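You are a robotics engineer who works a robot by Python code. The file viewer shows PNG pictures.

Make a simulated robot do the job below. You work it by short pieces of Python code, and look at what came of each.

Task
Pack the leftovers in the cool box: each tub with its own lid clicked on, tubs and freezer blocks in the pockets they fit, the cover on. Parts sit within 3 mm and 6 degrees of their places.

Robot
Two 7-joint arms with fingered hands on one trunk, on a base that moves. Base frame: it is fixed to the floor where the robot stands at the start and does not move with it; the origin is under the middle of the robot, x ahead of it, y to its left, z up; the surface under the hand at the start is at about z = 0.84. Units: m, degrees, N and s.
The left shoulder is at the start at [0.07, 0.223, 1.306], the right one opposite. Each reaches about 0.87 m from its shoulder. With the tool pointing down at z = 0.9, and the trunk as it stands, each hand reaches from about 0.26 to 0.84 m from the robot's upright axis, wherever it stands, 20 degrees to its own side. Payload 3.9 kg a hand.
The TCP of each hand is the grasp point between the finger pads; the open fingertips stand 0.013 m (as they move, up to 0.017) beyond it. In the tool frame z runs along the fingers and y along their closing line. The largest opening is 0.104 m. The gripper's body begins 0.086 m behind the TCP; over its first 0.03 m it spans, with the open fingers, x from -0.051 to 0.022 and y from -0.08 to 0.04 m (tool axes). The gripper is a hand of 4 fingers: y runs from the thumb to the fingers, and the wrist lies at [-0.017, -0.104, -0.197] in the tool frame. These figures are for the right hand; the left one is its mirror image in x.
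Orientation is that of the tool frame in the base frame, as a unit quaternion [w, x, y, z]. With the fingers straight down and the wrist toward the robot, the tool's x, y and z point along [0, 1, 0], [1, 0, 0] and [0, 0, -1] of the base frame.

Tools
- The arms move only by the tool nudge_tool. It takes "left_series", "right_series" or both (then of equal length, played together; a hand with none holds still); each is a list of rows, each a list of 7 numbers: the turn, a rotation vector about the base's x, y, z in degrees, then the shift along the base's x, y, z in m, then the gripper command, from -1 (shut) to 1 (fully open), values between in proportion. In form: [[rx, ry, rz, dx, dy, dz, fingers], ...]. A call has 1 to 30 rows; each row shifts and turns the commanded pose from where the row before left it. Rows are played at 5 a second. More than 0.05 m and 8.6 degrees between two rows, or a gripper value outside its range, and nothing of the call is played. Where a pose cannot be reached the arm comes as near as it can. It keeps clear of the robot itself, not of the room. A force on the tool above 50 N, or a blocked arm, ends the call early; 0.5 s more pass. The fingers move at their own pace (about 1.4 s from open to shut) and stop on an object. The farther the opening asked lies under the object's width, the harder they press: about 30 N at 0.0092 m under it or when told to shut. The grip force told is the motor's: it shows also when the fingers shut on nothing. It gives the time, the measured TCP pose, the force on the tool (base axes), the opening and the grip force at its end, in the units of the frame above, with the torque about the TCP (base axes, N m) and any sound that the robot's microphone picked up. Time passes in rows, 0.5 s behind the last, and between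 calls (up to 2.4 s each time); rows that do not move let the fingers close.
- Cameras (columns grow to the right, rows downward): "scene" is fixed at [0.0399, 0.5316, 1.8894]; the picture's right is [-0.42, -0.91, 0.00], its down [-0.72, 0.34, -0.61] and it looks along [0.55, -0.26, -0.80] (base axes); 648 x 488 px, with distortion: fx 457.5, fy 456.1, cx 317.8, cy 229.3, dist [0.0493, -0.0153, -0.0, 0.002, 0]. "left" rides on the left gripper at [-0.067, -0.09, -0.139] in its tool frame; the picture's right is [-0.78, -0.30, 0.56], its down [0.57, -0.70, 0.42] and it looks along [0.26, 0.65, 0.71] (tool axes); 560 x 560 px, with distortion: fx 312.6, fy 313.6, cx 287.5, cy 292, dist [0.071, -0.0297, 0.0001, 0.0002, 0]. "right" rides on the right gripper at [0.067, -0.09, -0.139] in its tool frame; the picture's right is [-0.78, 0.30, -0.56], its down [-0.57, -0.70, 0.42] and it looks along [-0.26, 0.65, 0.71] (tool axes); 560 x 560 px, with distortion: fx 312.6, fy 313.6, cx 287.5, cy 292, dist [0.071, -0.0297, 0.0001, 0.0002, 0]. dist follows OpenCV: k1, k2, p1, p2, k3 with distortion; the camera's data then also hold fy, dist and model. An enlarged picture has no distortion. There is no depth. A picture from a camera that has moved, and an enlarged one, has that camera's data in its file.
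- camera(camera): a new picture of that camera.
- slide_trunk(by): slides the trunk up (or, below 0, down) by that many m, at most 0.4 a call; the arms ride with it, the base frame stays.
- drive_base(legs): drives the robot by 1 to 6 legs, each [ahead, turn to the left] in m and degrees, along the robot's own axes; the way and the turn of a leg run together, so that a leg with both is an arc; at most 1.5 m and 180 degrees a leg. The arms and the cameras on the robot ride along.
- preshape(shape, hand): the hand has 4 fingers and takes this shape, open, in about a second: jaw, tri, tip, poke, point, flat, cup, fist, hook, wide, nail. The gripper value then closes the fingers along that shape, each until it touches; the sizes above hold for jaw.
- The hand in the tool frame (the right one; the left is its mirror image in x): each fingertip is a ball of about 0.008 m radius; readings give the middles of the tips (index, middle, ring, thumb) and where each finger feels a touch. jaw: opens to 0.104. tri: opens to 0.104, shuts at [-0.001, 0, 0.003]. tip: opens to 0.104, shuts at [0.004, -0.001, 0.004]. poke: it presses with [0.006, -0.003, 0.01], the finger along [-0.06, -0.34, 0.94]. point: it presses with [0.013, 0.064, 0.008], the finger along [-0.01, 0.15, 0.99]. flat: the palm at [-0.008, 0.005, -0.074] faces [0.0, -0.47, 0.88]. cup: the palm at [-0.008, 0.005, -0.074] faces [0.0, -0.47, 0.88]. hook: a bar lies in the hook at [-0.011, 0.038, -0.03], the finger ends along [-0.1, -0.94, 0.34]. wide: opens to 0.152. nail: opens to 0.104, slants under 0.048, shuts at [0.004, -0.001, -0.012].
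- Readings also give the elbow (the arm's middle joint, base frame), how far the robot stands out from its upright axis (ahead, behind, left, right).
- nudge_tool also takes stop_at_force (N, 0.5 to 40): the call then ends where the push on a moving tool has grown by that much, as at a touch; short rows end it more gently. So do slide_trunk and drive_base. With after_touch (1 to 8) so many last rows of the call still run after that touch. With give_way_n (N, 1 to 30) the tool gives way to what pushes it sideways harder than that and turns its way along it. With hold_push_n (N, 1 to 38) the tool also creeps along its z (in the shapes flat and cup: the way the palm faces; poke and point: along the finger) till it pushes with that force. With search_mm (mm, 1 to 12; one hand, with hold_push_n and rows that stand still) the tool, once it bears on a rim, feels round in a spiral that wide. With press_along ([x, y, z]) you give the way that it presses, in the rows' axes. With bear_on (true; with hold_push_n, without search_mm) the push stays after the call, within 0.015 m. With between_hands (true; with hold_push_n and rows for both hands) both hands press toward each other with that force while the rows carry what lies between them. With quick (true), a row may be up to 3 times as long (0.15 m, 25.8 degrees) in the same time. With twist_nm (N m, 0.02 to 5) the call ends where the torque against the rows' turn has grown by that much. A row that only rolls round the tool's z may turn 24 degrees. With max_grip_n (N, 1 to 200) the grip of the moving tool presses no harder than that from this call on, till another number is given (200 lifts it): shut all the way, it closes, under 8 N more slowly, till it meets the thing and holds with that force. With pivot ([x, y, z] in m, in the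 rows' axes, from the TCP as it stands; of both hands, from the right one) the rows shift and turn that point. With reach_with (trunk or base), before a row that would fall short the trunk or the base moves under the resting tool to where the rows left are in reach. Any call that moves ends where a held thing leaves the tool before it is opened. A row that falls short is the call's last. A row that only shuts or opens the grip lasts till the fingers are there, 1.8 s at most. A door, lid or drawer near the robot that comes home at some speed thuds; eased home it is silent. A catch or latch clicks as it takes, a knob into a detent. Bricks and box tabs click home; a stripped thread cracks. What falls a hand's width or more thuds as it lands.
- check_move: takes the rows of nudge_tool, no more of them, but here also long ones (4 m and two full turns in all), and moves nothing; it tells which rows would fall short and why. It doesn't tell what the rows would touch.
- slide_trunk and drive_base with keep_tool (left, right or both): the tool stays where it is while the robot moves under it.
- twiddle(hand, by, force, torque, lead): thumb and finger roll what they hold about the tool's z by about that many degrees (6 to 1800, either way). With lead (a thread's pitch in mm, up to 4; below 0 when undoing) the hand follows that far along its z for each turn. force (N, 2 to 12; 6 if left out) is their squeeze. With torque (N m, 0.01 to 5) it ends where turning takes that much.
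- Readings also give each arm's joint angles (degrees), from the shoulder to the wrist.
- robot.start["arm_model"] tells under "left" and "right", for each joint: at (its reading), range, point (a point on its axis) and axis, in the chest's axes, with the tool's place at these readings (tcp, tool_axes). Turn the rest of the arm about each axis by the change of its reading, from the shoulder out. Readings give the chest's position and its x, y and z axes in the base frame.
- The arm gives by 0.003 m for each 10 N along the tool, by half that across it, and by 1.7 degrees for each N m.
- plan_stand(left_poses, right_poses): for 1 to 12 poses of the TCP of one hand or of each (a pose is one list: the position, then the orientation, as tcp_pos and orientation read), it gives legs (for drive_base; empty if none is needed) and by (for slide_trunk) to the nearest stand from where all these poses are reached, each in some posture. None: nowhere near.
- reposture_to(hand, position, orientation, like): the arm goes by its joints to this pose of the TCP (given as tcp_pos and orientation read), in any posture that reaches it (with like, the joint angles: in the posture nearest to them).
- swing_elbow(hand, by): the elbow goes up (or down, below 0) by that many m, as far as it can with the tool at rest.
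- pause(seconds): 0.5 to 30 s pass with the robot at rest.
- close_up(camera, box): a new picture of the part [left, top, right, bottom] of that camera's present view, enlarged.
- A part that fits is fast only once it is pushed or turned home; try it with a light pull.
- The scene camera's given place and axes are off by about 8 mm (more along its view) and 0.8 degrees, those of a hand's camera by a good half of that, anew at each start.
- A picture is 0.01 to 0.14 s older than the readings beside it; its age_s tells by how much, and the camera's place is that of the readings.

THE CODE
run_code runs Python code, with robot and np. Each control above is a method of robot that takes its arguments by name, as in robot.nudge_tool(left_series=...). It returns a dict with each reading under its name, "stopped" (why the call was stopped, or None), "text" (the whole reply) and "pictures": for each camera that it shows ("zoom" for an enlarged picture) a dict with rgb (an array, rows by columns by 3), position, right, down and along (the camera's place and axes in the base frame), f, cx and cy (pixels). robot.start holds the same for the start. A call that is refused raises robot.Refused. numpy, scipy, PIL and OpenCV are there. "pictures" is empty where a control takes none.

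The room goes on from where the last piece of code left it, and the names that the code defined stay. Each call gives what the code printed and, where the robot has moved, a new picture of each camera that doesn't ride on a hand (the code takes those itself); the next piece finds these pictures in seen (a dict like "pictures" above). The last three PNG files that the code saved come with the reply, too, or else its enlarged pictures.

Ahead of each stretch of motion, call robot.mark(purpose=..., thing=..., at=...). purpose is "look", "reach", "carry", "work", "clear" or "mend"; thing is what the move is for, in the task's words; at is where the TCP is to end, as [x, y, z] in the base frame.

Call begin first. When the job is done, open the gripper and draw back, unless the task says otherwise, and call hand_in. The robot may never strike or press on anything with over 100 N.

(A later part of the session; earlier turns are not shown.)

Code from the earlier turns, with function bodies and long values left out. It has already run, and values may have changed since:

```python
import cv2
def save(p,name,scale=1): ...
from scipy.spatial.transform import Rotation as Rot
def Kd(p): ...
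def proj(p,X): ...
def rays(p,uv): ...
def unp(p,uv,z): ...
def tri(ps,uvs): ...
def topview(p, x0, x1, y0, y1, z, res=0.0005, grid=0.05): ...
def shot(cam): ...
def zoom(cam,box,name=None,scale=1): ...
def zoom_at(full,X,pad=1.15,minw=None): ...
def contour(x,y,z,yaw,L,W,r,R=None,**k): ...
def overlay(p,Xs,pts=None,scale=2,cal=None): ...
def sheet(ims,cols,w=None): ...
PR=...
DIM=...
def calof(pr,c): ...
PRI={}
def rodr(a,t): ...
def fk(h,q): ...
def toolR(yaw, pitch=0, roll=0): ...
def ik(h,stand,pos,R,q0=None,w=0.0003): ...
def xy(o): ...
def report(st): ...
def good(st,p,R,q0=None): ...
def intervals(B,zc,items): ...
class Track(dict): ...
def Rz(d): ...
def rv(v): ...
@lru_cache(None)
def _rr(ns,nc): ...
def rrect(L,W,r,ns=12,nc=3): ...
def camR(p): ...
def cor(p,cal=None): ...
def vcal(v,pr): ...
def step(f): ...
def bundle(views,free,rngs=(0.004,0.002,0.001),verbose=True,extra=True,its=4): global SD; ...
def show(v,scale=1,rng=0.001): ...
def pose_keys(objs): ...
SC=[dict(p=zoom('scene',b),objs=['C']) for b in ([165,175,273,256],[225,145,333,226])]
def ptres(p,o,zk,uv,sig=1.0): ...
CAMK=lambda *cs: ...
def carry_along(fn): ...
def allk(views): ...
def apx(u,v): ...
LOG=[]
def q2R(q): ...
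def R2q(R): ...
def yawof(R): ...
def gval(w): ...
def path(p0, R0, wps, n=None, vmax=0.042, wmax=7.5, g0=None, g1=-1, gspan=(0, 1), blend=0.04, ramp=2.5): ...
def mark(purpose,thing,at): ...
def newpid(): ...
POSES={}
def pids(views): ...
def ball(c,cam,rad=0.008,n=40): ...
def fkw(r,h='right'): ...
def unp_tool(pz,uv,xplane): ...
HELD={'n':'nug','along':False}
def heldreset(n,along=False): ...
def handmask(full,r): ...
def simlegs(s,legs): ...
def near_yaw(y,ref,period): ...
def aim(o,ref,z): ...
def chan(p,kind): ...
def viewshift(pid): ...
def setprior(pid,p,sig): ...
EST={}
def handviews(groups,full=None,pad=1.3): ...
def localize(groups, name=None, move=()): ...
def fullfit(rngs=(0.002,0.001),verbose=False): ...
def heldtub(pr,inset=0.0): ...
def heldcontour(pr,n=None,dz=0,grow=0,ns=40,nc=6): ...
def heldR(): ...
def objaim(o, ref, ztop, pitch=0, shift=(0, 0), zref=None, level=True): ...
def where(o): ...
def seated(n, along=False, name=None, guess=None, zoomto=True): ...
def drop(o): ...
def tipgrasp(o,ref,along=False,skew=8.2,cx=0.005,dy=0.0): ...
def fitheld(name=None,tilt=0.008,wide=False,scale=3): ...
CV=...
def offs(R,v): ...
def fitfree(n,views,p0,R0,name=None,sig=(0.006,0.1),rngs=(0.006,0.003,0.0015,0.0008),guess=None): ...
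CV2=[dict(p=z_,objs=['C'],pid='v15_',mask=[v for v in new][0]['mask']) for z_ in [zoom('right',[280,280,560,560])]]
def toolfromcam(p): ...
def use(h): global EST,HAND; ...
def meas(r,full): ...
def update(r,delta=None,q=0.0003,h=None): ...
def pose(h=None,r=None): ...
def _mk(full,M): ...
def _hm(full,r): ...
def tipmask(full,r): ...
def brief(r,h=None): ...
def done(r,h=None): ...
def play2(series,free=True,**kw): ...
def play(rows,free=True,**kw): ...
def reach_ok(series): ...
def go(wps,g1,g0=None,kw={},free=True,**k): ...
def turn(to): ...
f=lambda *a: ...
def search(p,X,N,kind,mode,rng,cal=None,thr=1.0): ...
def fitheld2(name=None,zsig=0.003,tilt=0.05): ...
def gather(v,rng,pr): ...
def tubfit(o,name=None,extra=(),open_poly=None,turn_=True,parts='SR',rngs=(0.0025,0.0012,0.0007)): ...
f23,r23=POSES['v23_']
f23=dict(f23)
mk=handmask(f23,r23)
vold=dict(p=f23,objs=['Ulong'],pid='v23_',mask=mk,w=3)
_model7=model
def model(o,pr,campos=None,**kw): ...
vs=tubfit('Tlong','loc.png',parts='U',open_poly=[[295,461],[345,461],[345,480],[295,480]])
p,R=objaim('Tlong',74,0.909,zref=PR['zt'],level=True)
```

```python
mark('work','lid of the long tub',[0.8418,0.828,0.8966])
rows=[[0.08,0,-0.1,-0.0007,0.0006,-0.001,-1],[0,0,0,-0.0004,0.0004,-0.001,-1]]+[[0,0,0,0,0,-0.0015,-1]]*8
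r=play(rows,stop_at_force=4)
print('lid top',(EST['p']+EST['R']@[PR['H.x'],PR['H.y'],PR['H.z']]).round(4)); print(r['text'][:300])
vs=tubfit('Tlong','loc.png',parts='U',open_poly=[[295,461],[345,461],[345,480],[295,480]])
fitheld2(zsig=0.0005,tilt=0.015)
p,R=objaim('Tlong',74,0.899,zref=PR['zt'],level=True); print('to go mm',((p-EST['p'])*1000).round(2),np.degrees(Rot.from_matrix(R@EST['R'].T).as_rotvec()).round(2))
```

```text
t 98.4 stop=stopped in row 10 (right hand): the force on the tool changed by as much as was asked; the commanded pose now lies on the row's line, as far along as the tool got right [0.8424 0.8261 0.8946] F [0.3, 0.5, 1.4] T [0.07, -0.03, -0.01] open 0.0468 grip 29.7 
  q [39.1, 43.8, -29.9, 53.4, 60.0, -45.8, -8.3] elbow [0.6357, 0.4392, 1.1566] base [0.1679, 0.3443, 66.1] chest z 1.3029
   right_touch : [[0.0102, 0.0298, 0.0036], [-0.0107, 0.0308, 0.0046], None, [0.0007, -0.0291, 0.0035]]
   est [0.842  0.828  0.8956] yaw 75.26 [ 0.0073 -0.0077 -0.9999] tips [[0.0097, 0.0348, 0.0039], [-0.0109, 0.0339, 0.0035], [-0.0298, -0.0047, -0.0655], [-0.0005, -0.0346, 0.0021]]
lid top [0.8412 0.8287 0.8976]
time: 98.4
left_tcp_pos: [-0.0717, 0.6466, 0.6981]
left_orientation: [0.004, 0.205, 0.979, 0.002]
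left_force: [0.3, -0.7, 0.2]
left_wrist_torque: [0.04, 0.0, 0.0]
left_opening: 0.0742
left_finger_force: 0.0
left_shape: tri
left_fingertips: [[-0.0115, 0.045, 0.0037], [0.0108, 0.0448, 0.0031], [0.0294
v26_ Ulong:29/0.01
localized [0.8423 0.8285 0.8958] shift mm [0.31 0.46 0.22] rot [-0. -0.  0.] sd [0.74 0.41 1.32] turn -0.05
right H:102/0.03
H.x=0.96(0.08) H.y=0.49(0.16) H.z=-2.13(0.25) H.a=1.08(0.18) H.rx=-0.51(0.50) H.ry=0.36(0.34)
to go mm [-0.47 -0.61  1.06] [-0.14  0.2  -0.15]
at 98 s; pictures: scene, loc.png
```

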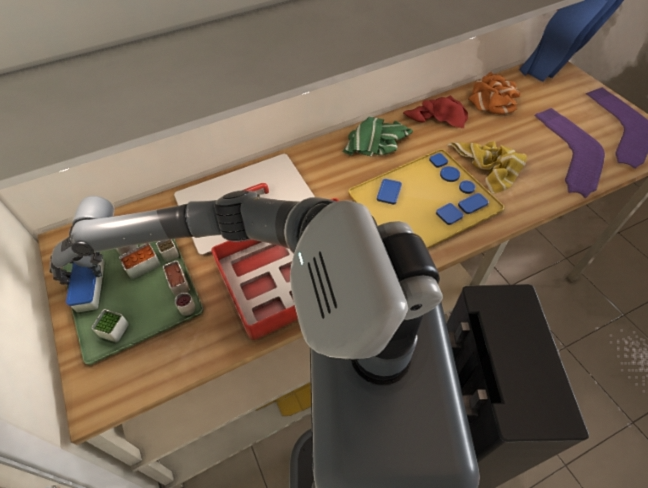

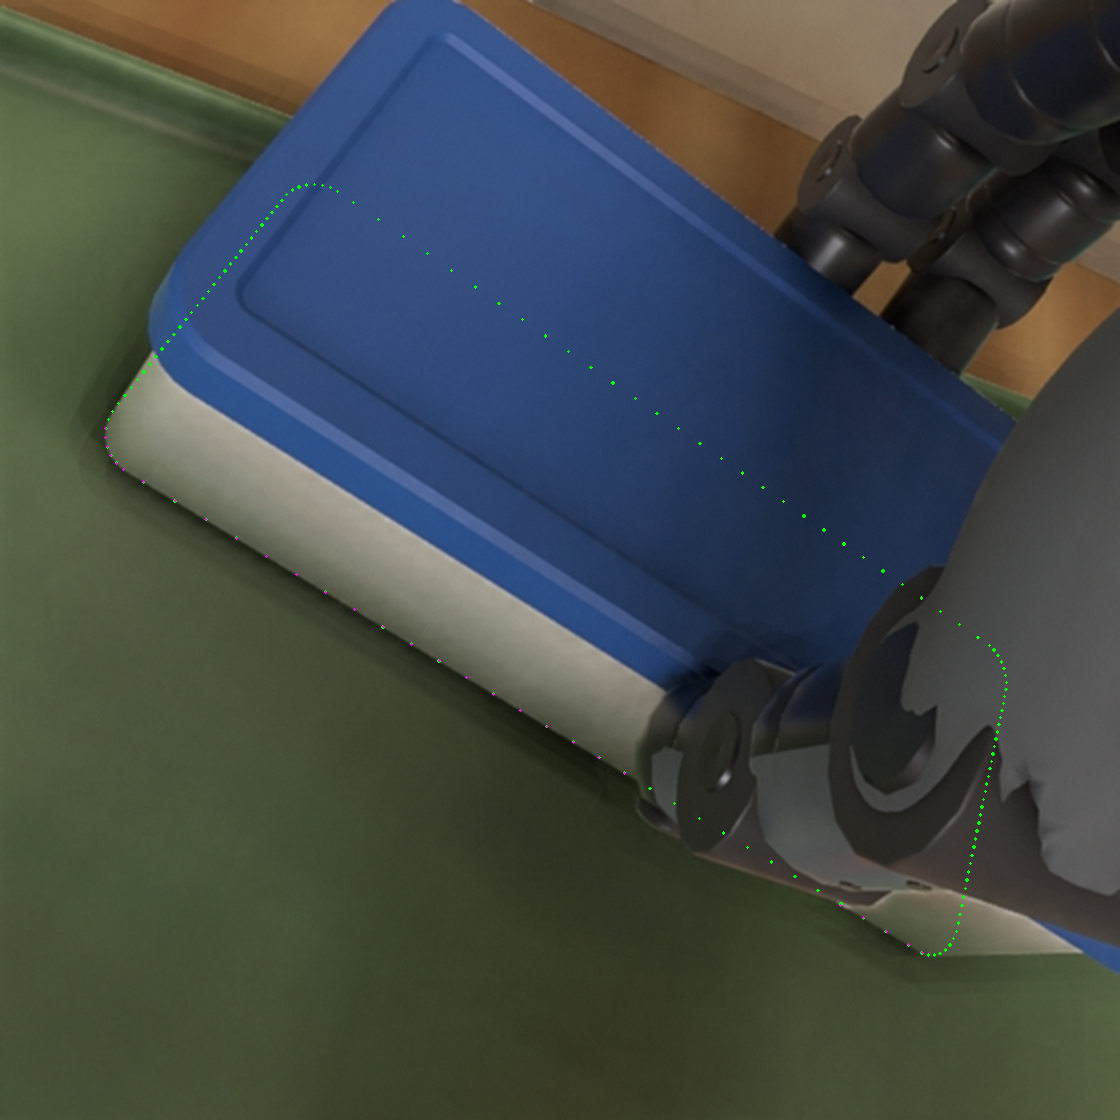

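```python
r=play([[0,0,0,0,0,0,-1]]*5,hold_push_n=20)
print(r.get('heard'))
fitheld2('held.png',zsig=0.002,tilt=0.015)
print('lid top',(EST['p']+EST['R']@[PR['H.x'],PR['H.y'],PR['H.z']]).round(4))
```

```text
t 99.7 stop=None right [0.8412 0.8278 0.8924] F [-2.5, -2.0, 18.9] T [-0.01, 0.0, 0.0] open 0.0468 grip 30.2 
  q [39.9, 43.0, -30.0, 51.2, 60.5, -44.8, -9.7] elbow [0.6318, 0.4445, 1.1625] base [0.1679, 0.3443, 66.1] chest z 1.3032
   right_mean force : [-0.98, -1.44, 12.83]
   right_touch : [[0.0097, 0.0293, 0.0042], [-0.0102, 0.0297, 0.0043], None, [-0.0005, -0.0299, 0.0027]]
   est [0.8411 0.8292 0.8937] yaw 75.48 [ 0.0112  0.001  -0.9999] tips [[0.0097, 0.0342, 0.0042], [-0.0109, 0.0339, 0.0035], [-0.0298, -0.0047, -0.0655], [0.0006, -0.0349, 0.0031]]
None
right H:103/0.02
H.x=1.04(0.09) H.y=0.13(0.17) H.z=-3.54(0.29) H.a=1.26(0.19) H.rx=-0.22(0.52) H.ry=0.39(0.37)
lid top [0.8401 0.8296 0.8972]
at 100 s; pictures: scene, held.png
```

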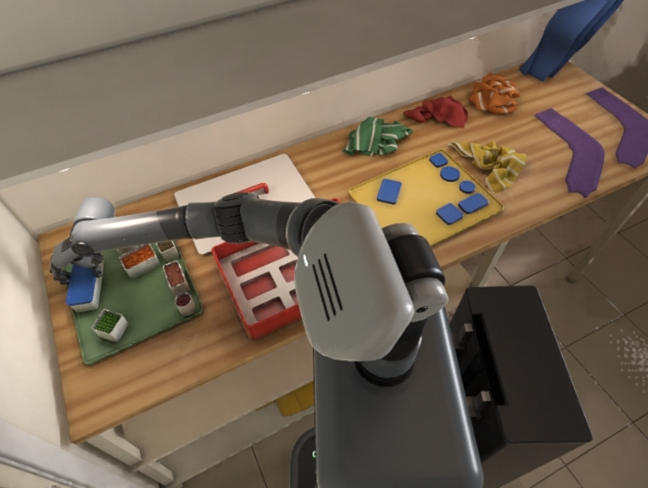

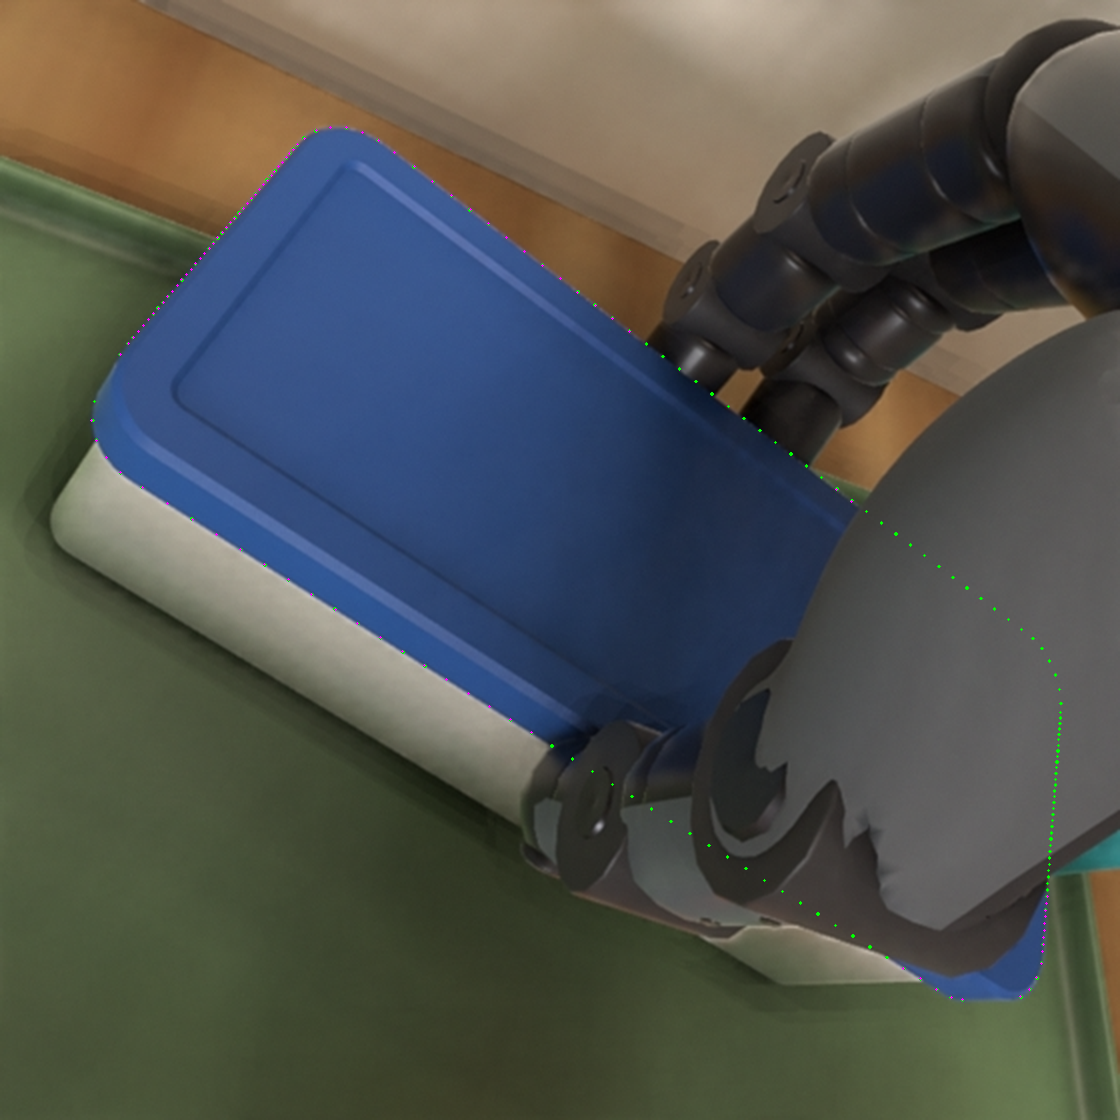

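```python
print([ (k,LOG[-2][k]) for k in LOG[-2] if 'heard' in k or 'sound' in k]); print(r['text'][-400:])
r=play([[0,0,0,0,0,0,-1]]*5,hold_push_n=28)
print(r.get('heard'))
fitheld2('held.png',zsig=0.002,tilt=0.015)
print('lid top',(EST['p']+EST['R']@[PR['H.x'],PR['H.y'],PR['H.z']]).round(4))
```

```text
[]
43.0, -30.0, 51.2, 60.5, -44.8, -9.7]
right_elbow: [0.6318, 0.4445, 1.1625]
right joints allow a turn about the tool's z of: [80.0, -10.0]
trunk travel left (down, up): [-0.755, 0.185]
robot x, y, heading: [0.1679, 0.3443, 66.1]
stands out: [0.78, 0.241, 0.402, 0.494]
chest position: [0.1625, 0.3488, 1.3032]
chest axes: [[0.4038, 0.9149, 0.003], [-0.9149, 0.4038, -0.0017], [-0.0027, -0.0021, 1.0]]
t 101.0 stop=None right [0.8417 0.8268 0.877 ] F [0.3, -0.5, 13.5] T [0.27, -0.08, -0.15] open 0.0427 grip 30.0 
  q [40.2, 41.4, -30.2, 48.2, 61.1, -42.7, -11.6] elbow [0.6223, 0.4512, 1.1576] base [0.1679, 0.3443, 66.1] chest z 1.3031
   right_mean force : [-1.29, -2.51, 16.97]
   right_touch : [[0.0099, 0.0264, 0.0041], [-0.0103, 0.0258, 0.0035], None, [0.0001, -0.0275, -0.0004]]
   heard : snap
   est [0.8422 0.8284 0.8782] yaw 75.24 [ 0.0138  0.0046 -0.9999] tips [[0.0105, 0.03, 0.0037], [-0.0112, 0.0312, 0.0027], [-0.0298, -0.0047, -0.0655], [-0.0004, -0.0302, 0.0026]]
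snap
right H:41/0.21
H.x=2.18(0.16) H.y=1.44(0.66) H.z=-3.29(1.47) H.a=0.61(0.48) H.rx=0.02(0.84) H.ry=-0.06(0.79)
lid top [0.8404 0.8304 0.8815]
at 101 s; pictures: scene, held.png
```

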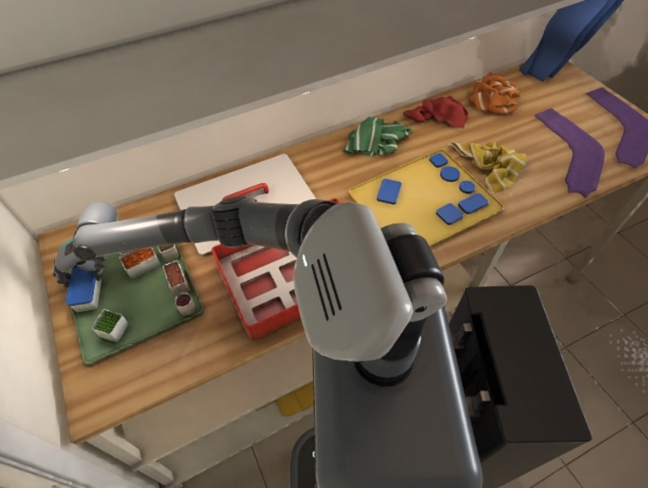

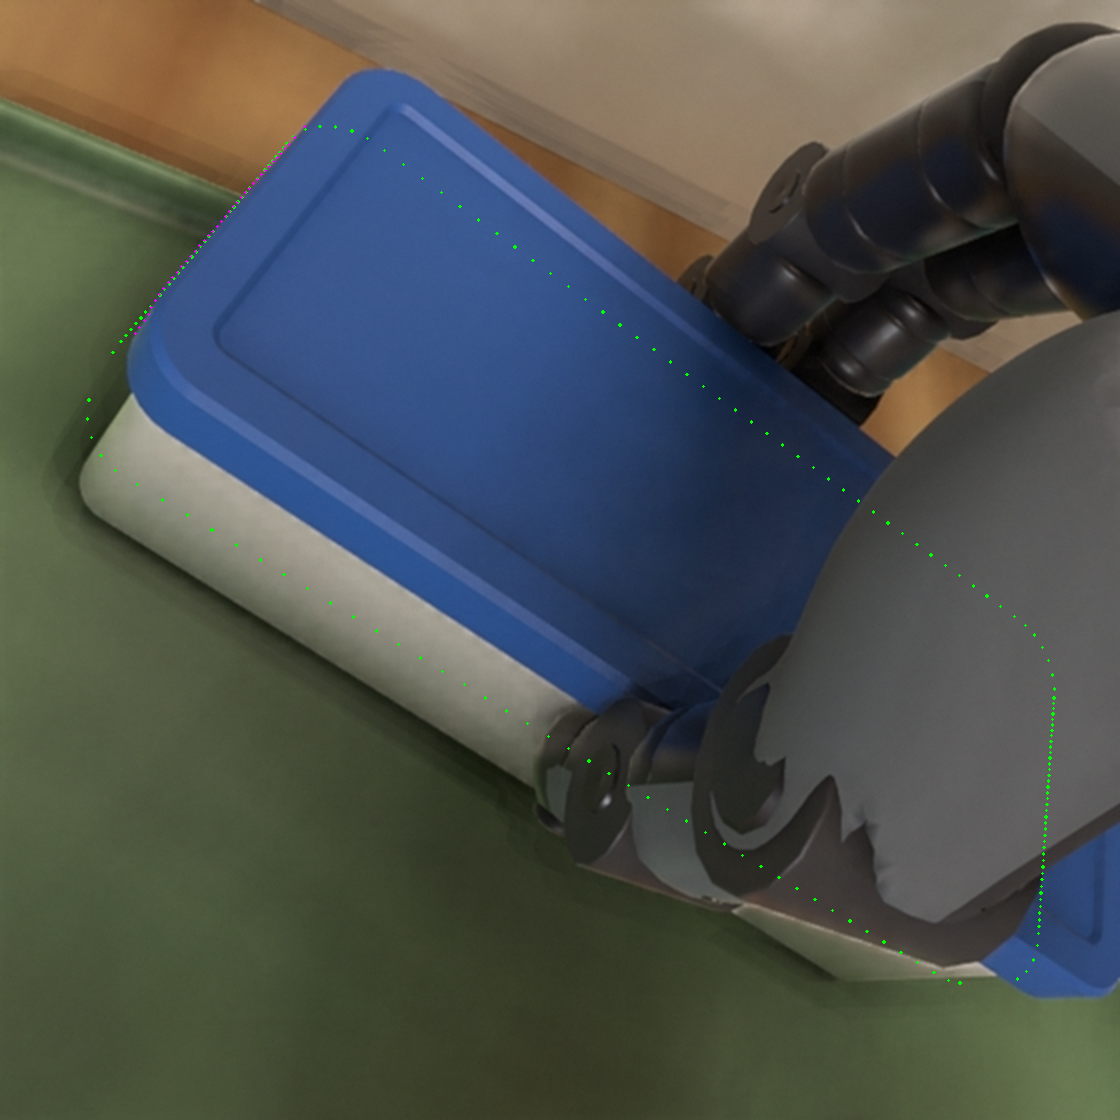

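```python
S2=shot('scene'); p,R=pose()
z=zoom_at(S2,np.array([p+[0,0,0.08],p+[0,0,-0.04],p+[0.08,0,0],p+[-0.08,0,0],p+[0,0.08,0],p-[0,0.08,0]]),1.0); save(z,'side.png',2)
zz=zoom('right',[270,170,450,350]); save(zz,'fing.png',2)
```

```text
at 101 s; pictures: side.png, fing.png
```

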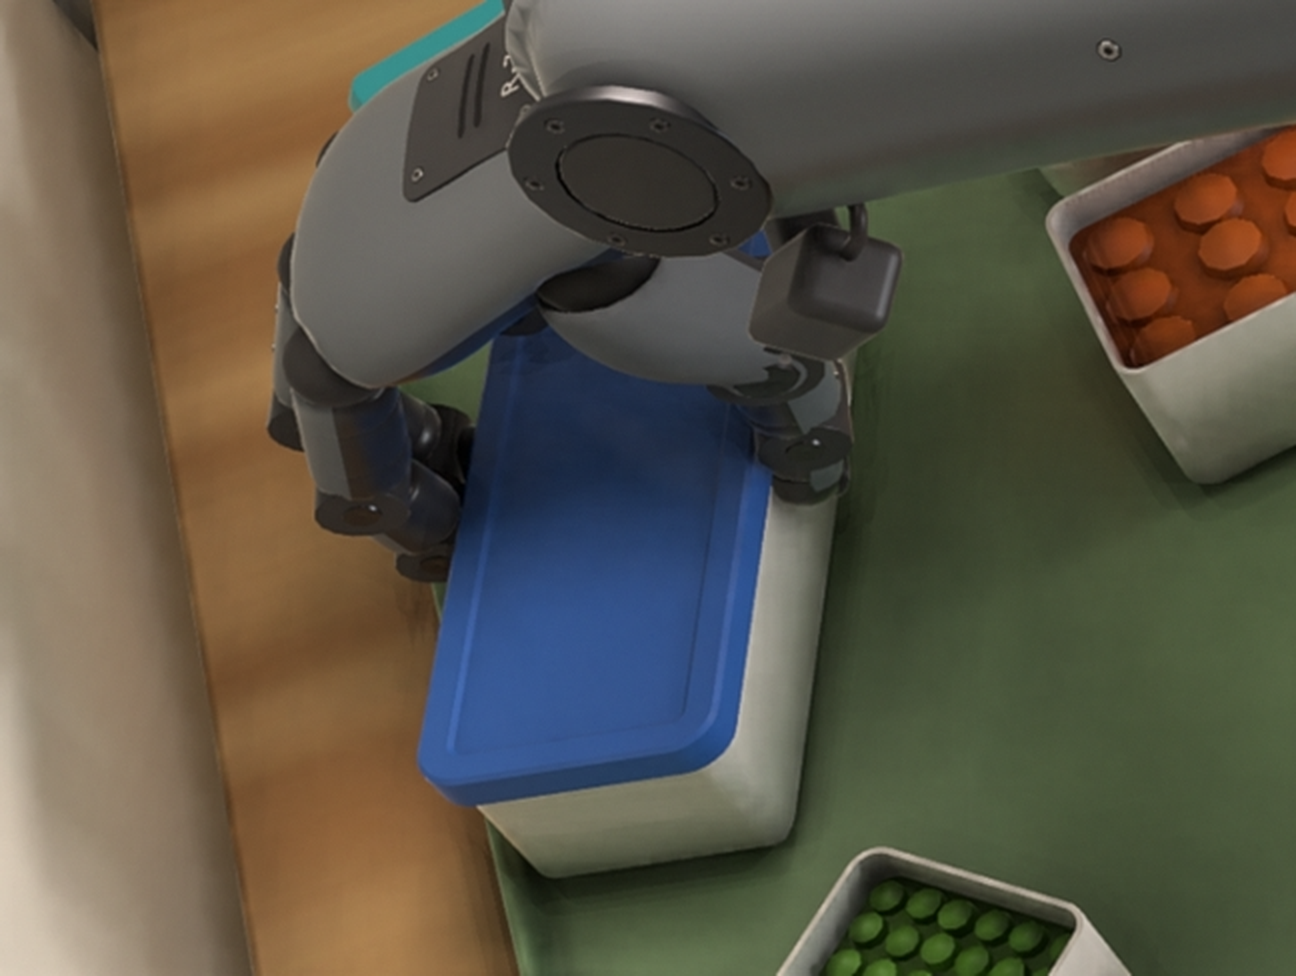

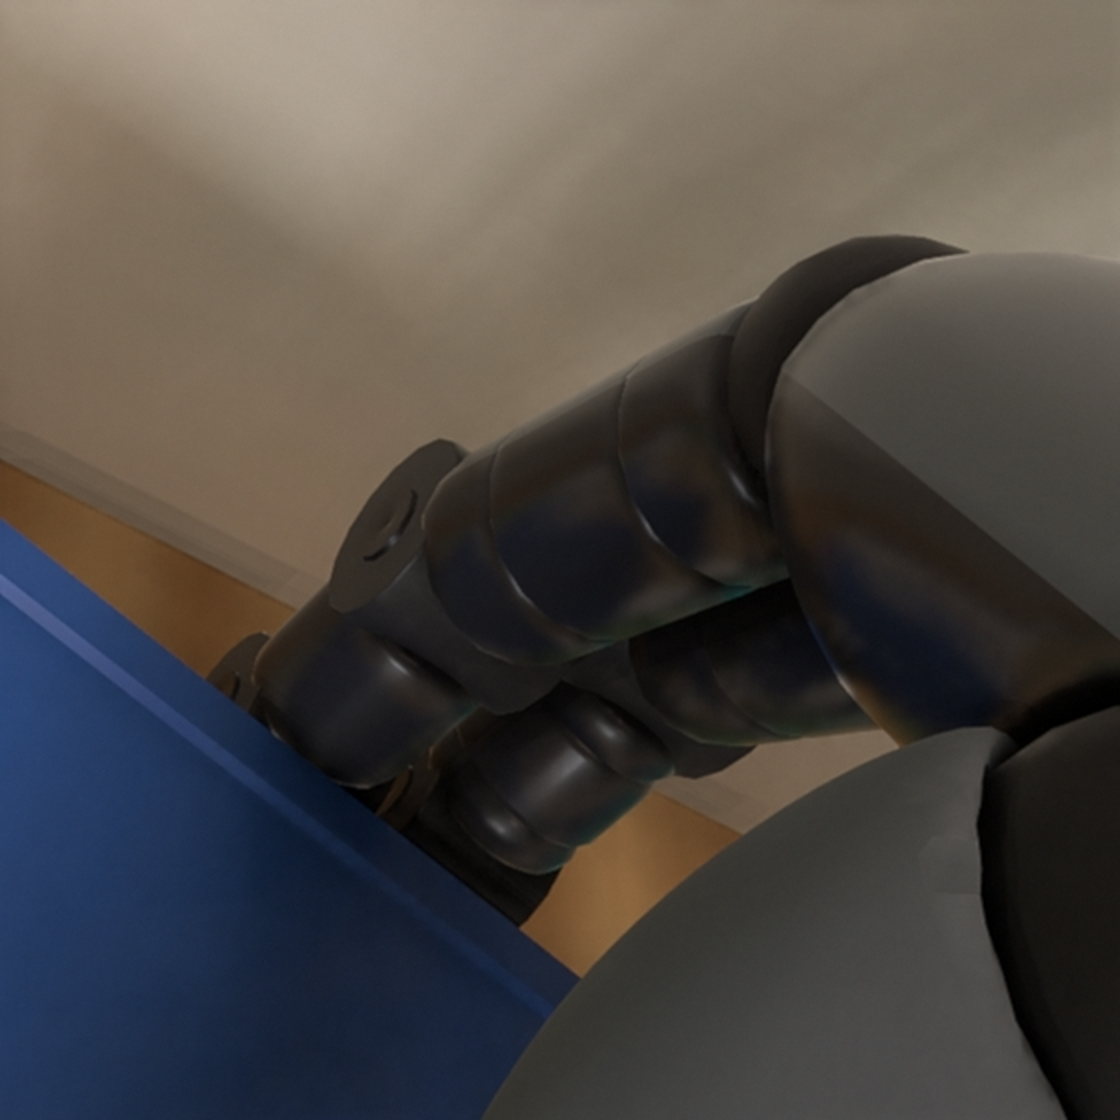

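```python
pc,Rc=toolfromcam(EST['full'])
def tri2(a,ua,b,ub):
    A=np.zeros((3,3));B=np.zeros(3)
    for pp,u in ((a,ua),(b,ub)):
        q=cor(pp); d=rays(q,np.array([u],float))[0]; d/=np.linalg.norm(d); M=np.eye(3)-np.outer(d,d); A+=M; B+=M@q['position']
    return np.linalg.solve(A,B)
for nm,ua,ub in (('PIP',(365,514),(390,527)),('DIP',(430,565),(240,685))):
    X=tri2(z,np.array(ua)/2,zz,np.array(ub)/2); print(nm,(Rc.T@(X-pc)*1000).round(1), (unp_tool(zz,np.array([ub])/2,0.021)*1000).round(1))
q=cor(z); o=Rc.T@(q['position']-pc)
for nm,u,xp in (('PIP',(365,514),0.022),('PIP out',(316,505),0.022),('DIP',(430,565),0.020),('DIP out',(396,565),0.020),('thumb IP',(805,455),0.011),('thumb out',(851,445),0.011),('thumb tip out',(848,480),0.0),('mid PIP out',(268,425),0.0)):
    v=(rays(q,np.array([u])/2)@Rc)[0]; print(nm,((o+v*(xp-o[0])/v[0])*1000).round(1))
```

```text
PIP [ 20.2  42.2 -34.3] [[ 21.   39.9 -36.1]]
DIP [ 18.3  40.2 -10.2] [[ 21.   32.5 -18.3]]
PIP [ 22.   40.8 -36.7]
PIP out [ 22.   47.8 -42.7]
DIP [ 20.   39.1 -11.4]
DIP out [ 20.   45.  -13.5]
thumb IP [ 11.  -37.9 -16.4]
thumb out [ 11.  -47.6 -17.4]
thumb tip out [  0.  -35.3  11.7]
mid PIP out [  0.   60.5 -42.3]
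at 101 s; pictures: none, as the robot has not moved
```

```python
PR.update({'H.x':0.001,'H.y':0.0,'H.z':-0.0195,'H.a':1.2,'H.rx':0,'H.ry':0}); HELD['z']=-0.0195
v=fitheld(tilt=0.03,wide=True); fitheld2(zsig=0.004)
top=EST['p']+EST['R']@[PR['H.x'],PR['H.y'],PR['H.z']]; Rh=EST['R']@heldR(); print('lid top',top,'yaw',yawof(Rh),Rh[:,2])
mark('mend','long tub',[top[0],top[1],0.9005])
yaw=PR['Tlong.a']+90; Rt=toolR(yaw); pt=np.r_[top[:2],0.9005]-Rt@[0,0.0003,0]
d=pt-EST['p']; rv_=np.degrees(Rot.from_matrix(Rt@EST['R'].T).as_rotvec()); print(d,rv_)
g=gval(0.070)
rows=[[0,0,0,0,0,0.004,g],[0,0,0,0,0,0.003,g],[0,0,0,0,0,0.001,g]]+[list(np.r_[0,0,rv_[2]*f,d*f,g]) for f in (0.25,0.45,0.3)]
HELD['n']=None
r=play(rows,free=False)
```

```text
held (outline matched 228 mm): H.x=0.72(0.08) H.y=0.32(0.20) H.z=-18.85(0.33) H.a=1.25(0.21) H.rx=0.43(0.46) H.ry=0.68(0.35)
right H:102/0.02
H.x=0.78(0.09) H.y=0.56(0.21) H.z=-18.37(0.34) H.a=1.41(0.23) H.rx=-0.08(0.52) H.ry=0.45(0.39)
lid top [0.8413 0.8291 0.8965] yaw 73.83577991061448 [ 0.0066  0.0079 -0.9999]
[-0.0009  0.0004  0.0223] [-0.2524  0.7958 -1.2127]
t 102.7 stop=None right [0.8409 0.8259 0.8987] F [-0.6, 1.0, -0.1] T [0.0, 0.0, -0.01] open 0.0687 grip 0.0 
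  q [38.5, 44.0, -29.6, 54.9, 57.8, -46.3, -5.1] elbow [0.6317, 0.4363, 1.158] base [0.1679, 0.3443, 66.1] chest z 1.3031
   est [0.8407 0.8273 0.8993] yaw 73.86 [ 0.0049 -0.014  -0.9999] tips [[0.0112, 0.043, 0.0035], [-0.0102, 0.044, 0.0039], [-0.0299, -0.0067, -0.0548], [0.0, -0.0441, 0.0017]]
at 103 s; pictures: scene, 372_zoom.png, 373_zoom.png
```

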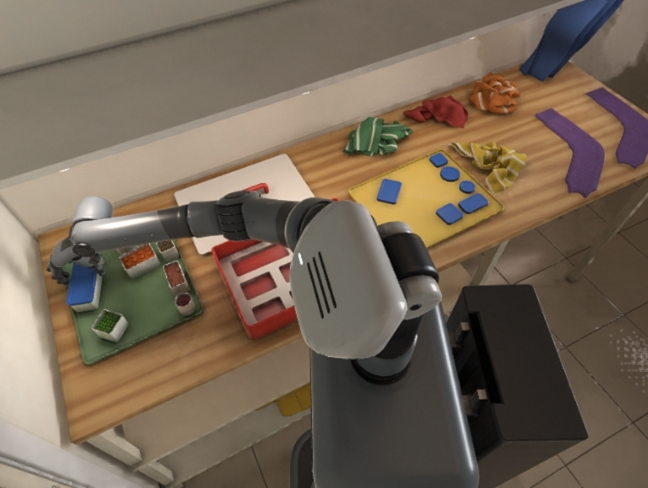

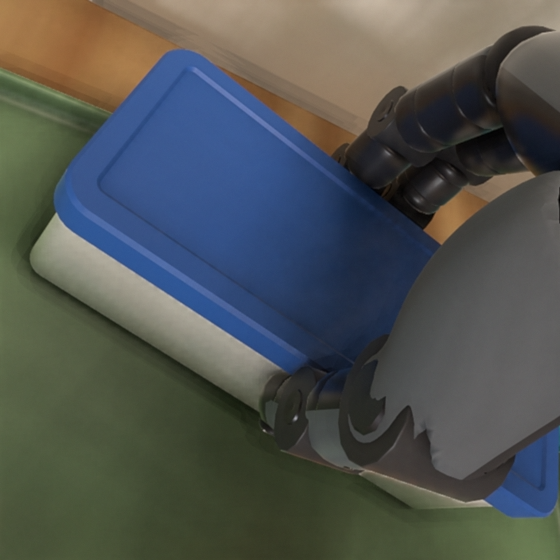

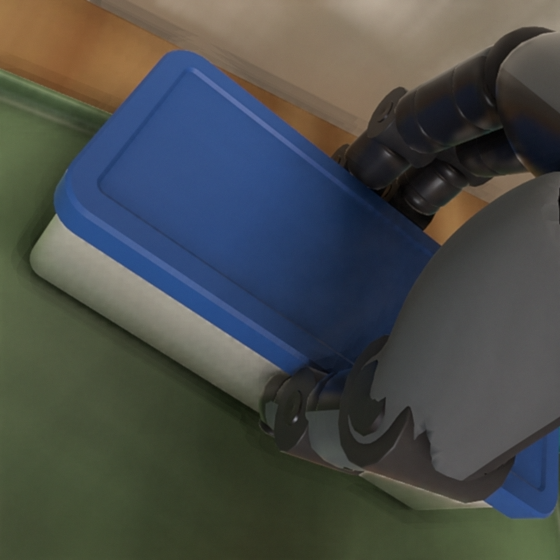

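```python
heldreset('long'); HELD.update(tub=False,z=0.002)
v=fitheld(tilt=0.03,wide=True); fitheld2('held.png',zsig=0.004)
top=EST['p']+EST['R']@[PR['H.x'],PR['H.y'],PR['H.z']]; Rh=EST['R']@heldR(); print('lid top',top,'yaw',yawof(Rh),Rh[:,2])
```

```text
held (outline matched 224 mm): H.x=0.36(0.08) H.y=1.23(0.24) H.z=1.89(0.48) H.a=-0.35(0.25) H.rx=-1.31(0.61) H.ry=0.53(0.41)
right H:97/0.03
H.x=0.30(0.15) H.y=0.82(0.95) H.z=0.93(2.16) H.a=-0.37(0.26) H.rx=-0.45(2.09) H.ry=0.54(0.41)
lid top [0.8406 0.8281 0.8984] yaw 74.22230822825422 [-0.002  -0.0039 -1.    ]
at 103 s; pictures: held.png
```

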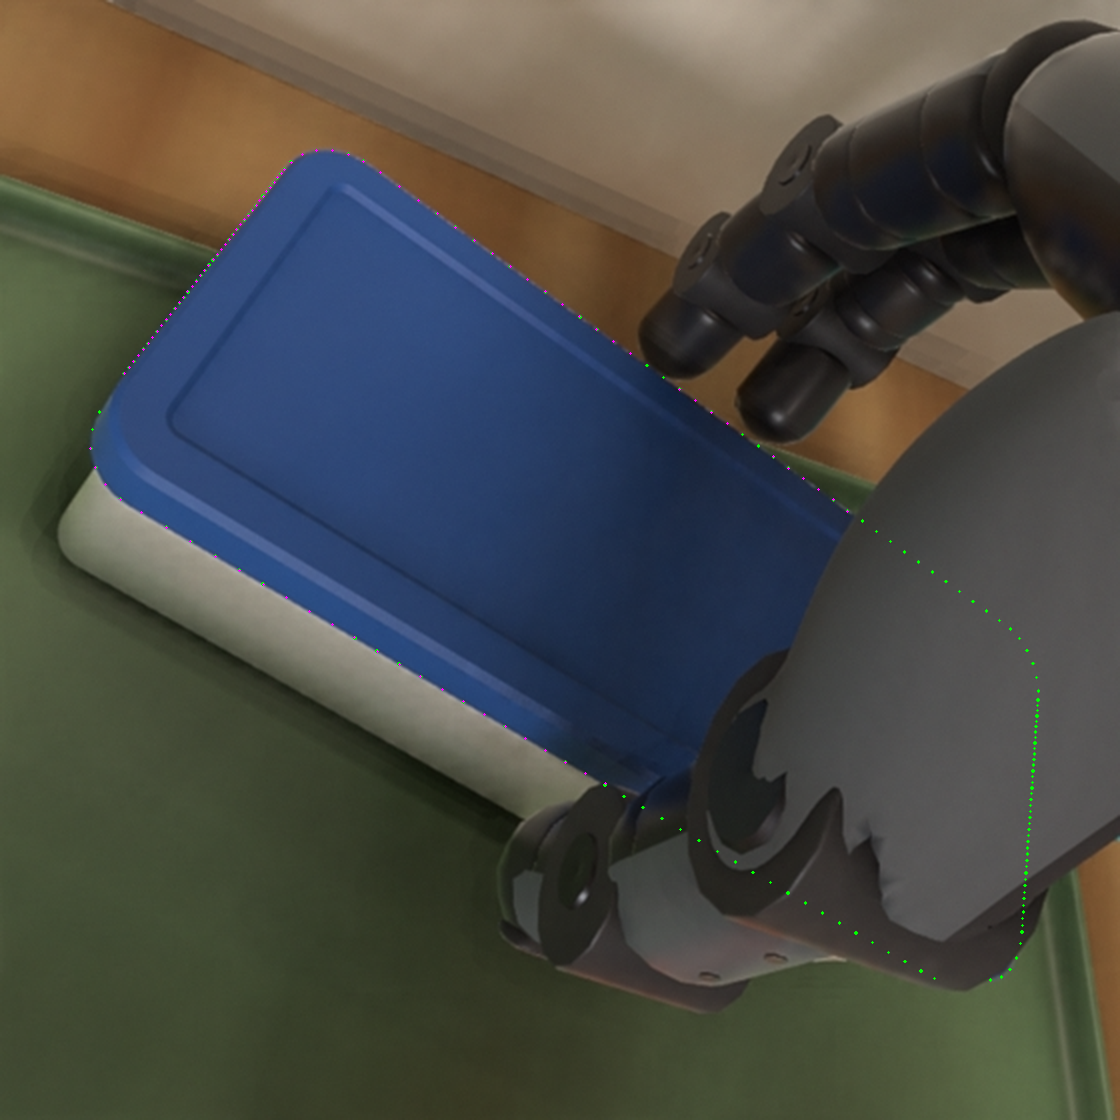

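```python
mark('reach','long tub',EST['p'])
R=EST['R']; d=R@[0,0.0005,0]
r=play([list(np.r_[0,0,0,d,-1])]+[[0,0,0,0,0,0,-1]]*3)
ok=all(r['right_touch'][i] is not None for i in (0,1,3)) and r['right_finger_force']>25
if ok:
    mark('carry','long tub',[*xy('Plong'),0.912])
    p,R=pose()
    r=go([(p+[0,0,0.06],R),(np.array([0.775,0.735,0.99]),toolR(50))],-1,vmax=0.035)
    HELD['tub']=True; HELD['z']=0.0015; PR['H.z']=0.0015
    fitheld('held.png',tilt=0.03,scale=2)
```

```text
t 104.4 stop=None right [0.842  0.8265 0.8988] F [-0.2, -1.3, 1.1] T [-0.01, -0.02, -0.01] open 0.0483 grip 29.4 
  q [38.6, 43.9, -29.6, 54.7, 57.9, -46.3, -5.3] elbow [0.6309, 0.4389, 1.1606] base [0.1679, 0.3443, 66.1] chest z 1.3031
   right_mean force : [0.1, -0.15, 0.22]
   right_touch : [[0.0092, 0.0302, 0.0051], [-0.0108, 0.0313, 0.0036], None, [-0.0009, -0.0288, 0.0029]]
   reading minus reckoning mm [0.4 0.1 0.1]
   est [0.841  0.8278 0.8994] yaw 73.89 [ 0.0046 -0.0134 -0.9999] tips [[0.0104, 0.0354, 0.0035], [-0.0114, 0.0345, 0.0039], [-0.0303, -0.0071, -0.062], [-0.0006, -0.0327, 0.003]]
t 106.5 stop=None right [0.7775 0.7343 0.9867] F [0.1, -0.4, -2.4] T [0.0, -0.01, 0.0] open 0.0473 grip 29.9 
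  q [12.3, 57.5, -17.9, 103.8, 33.0, -66.4, 45.7] elbow [0.6462, 0.3016, 1.1547] base [0.1679, 0.3443, 66.1] chest z 1.3035
   right_touch : [[0.0099, 0.0318, 0.0041], [-0.0112, 0.0304, 0.0042], None, [0.0003, -0.0288, 0.0031]]
   reading minus reckoning mm [ 2.1  0.3 -3.1]
   est [0.7765 0.7352 0.9879] yaw 50.08 [ 0.0018 -0.0012 -1.    ] tips [[0.0104, 0.0354, 0.0035], [-0.0108, 0.0361, 0.0041], [-0.0302, -0.0044, -0.0638], [0.0, -0.0337, 0.0038]]
held (outline matched 291 mm): H.x=-0.03(0.07) H.y=0.95(0.13) H.z=1.79(0.21) H.a=0.17(0.12) H.rx=-0.10(0.17) H.ry=0.13(0.20)
at 106 s; pictures: scene, held.png
```

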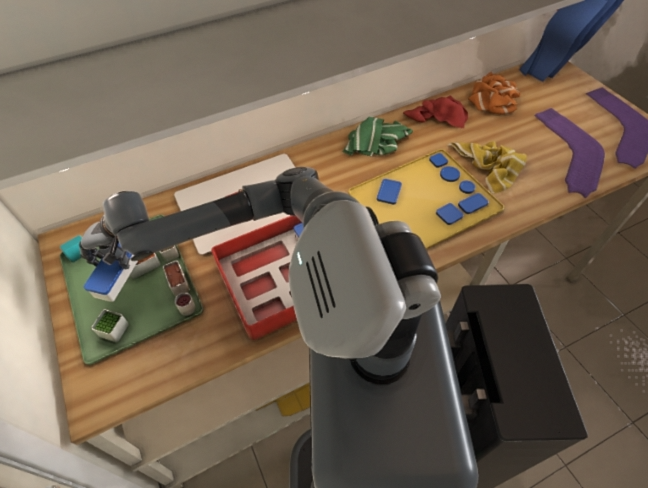

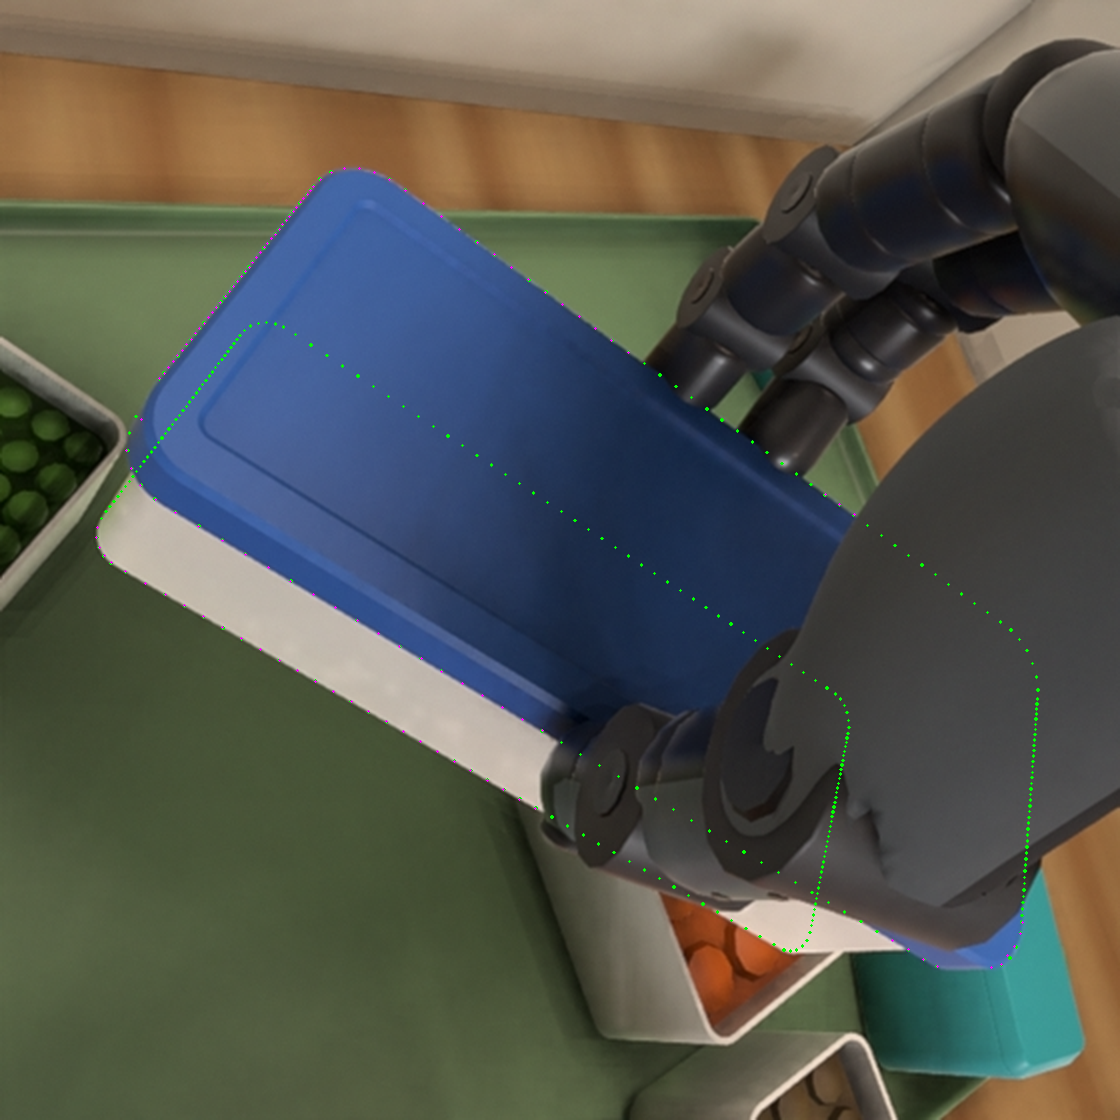

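```python
vs=tubfit('Tpea',None,extra=[['Tcar','Toli'],['K1']],turn_=False)
KV=[vs[-1]]
print([type(x) for x in (SC,CV,CV2)])
S3=shot('scene'); X=np.array([[0.9327,0.364+dy,zz_] for dy in(-0.08,0.08) for zz_ in(0.85,0.92)])
hz=zoom_at(S3,X,1.1); 
def img(v): 
    v=v[0] if isinstance(v,list) else v
    return v['p'] if 'p' in v else v
for i,v in enumerate((CV,CV2)): save(img(v),'cv%d.png'%i,2)
save(hz,'hz.png',2)
```

```text
v27_ Spea:65/0.05 Rpea:58/0.17 Scar:15/0.62 Rcar:11/0.21 Soli:41/0.13 Roli:54/0.34 K1:9/0.39
localized [0.776  0.7357 0.9884] shift mm [-0.42  0.44  0.53] rot [ 0.06 -0.03 -0.09] sd [0.28 0.24 0.18] turn 0.00
[<class 'list'>, <class 'list'>, <class 'list'>]
at 106 s; pictures: cv0.png, cv1.png, hz.png
```

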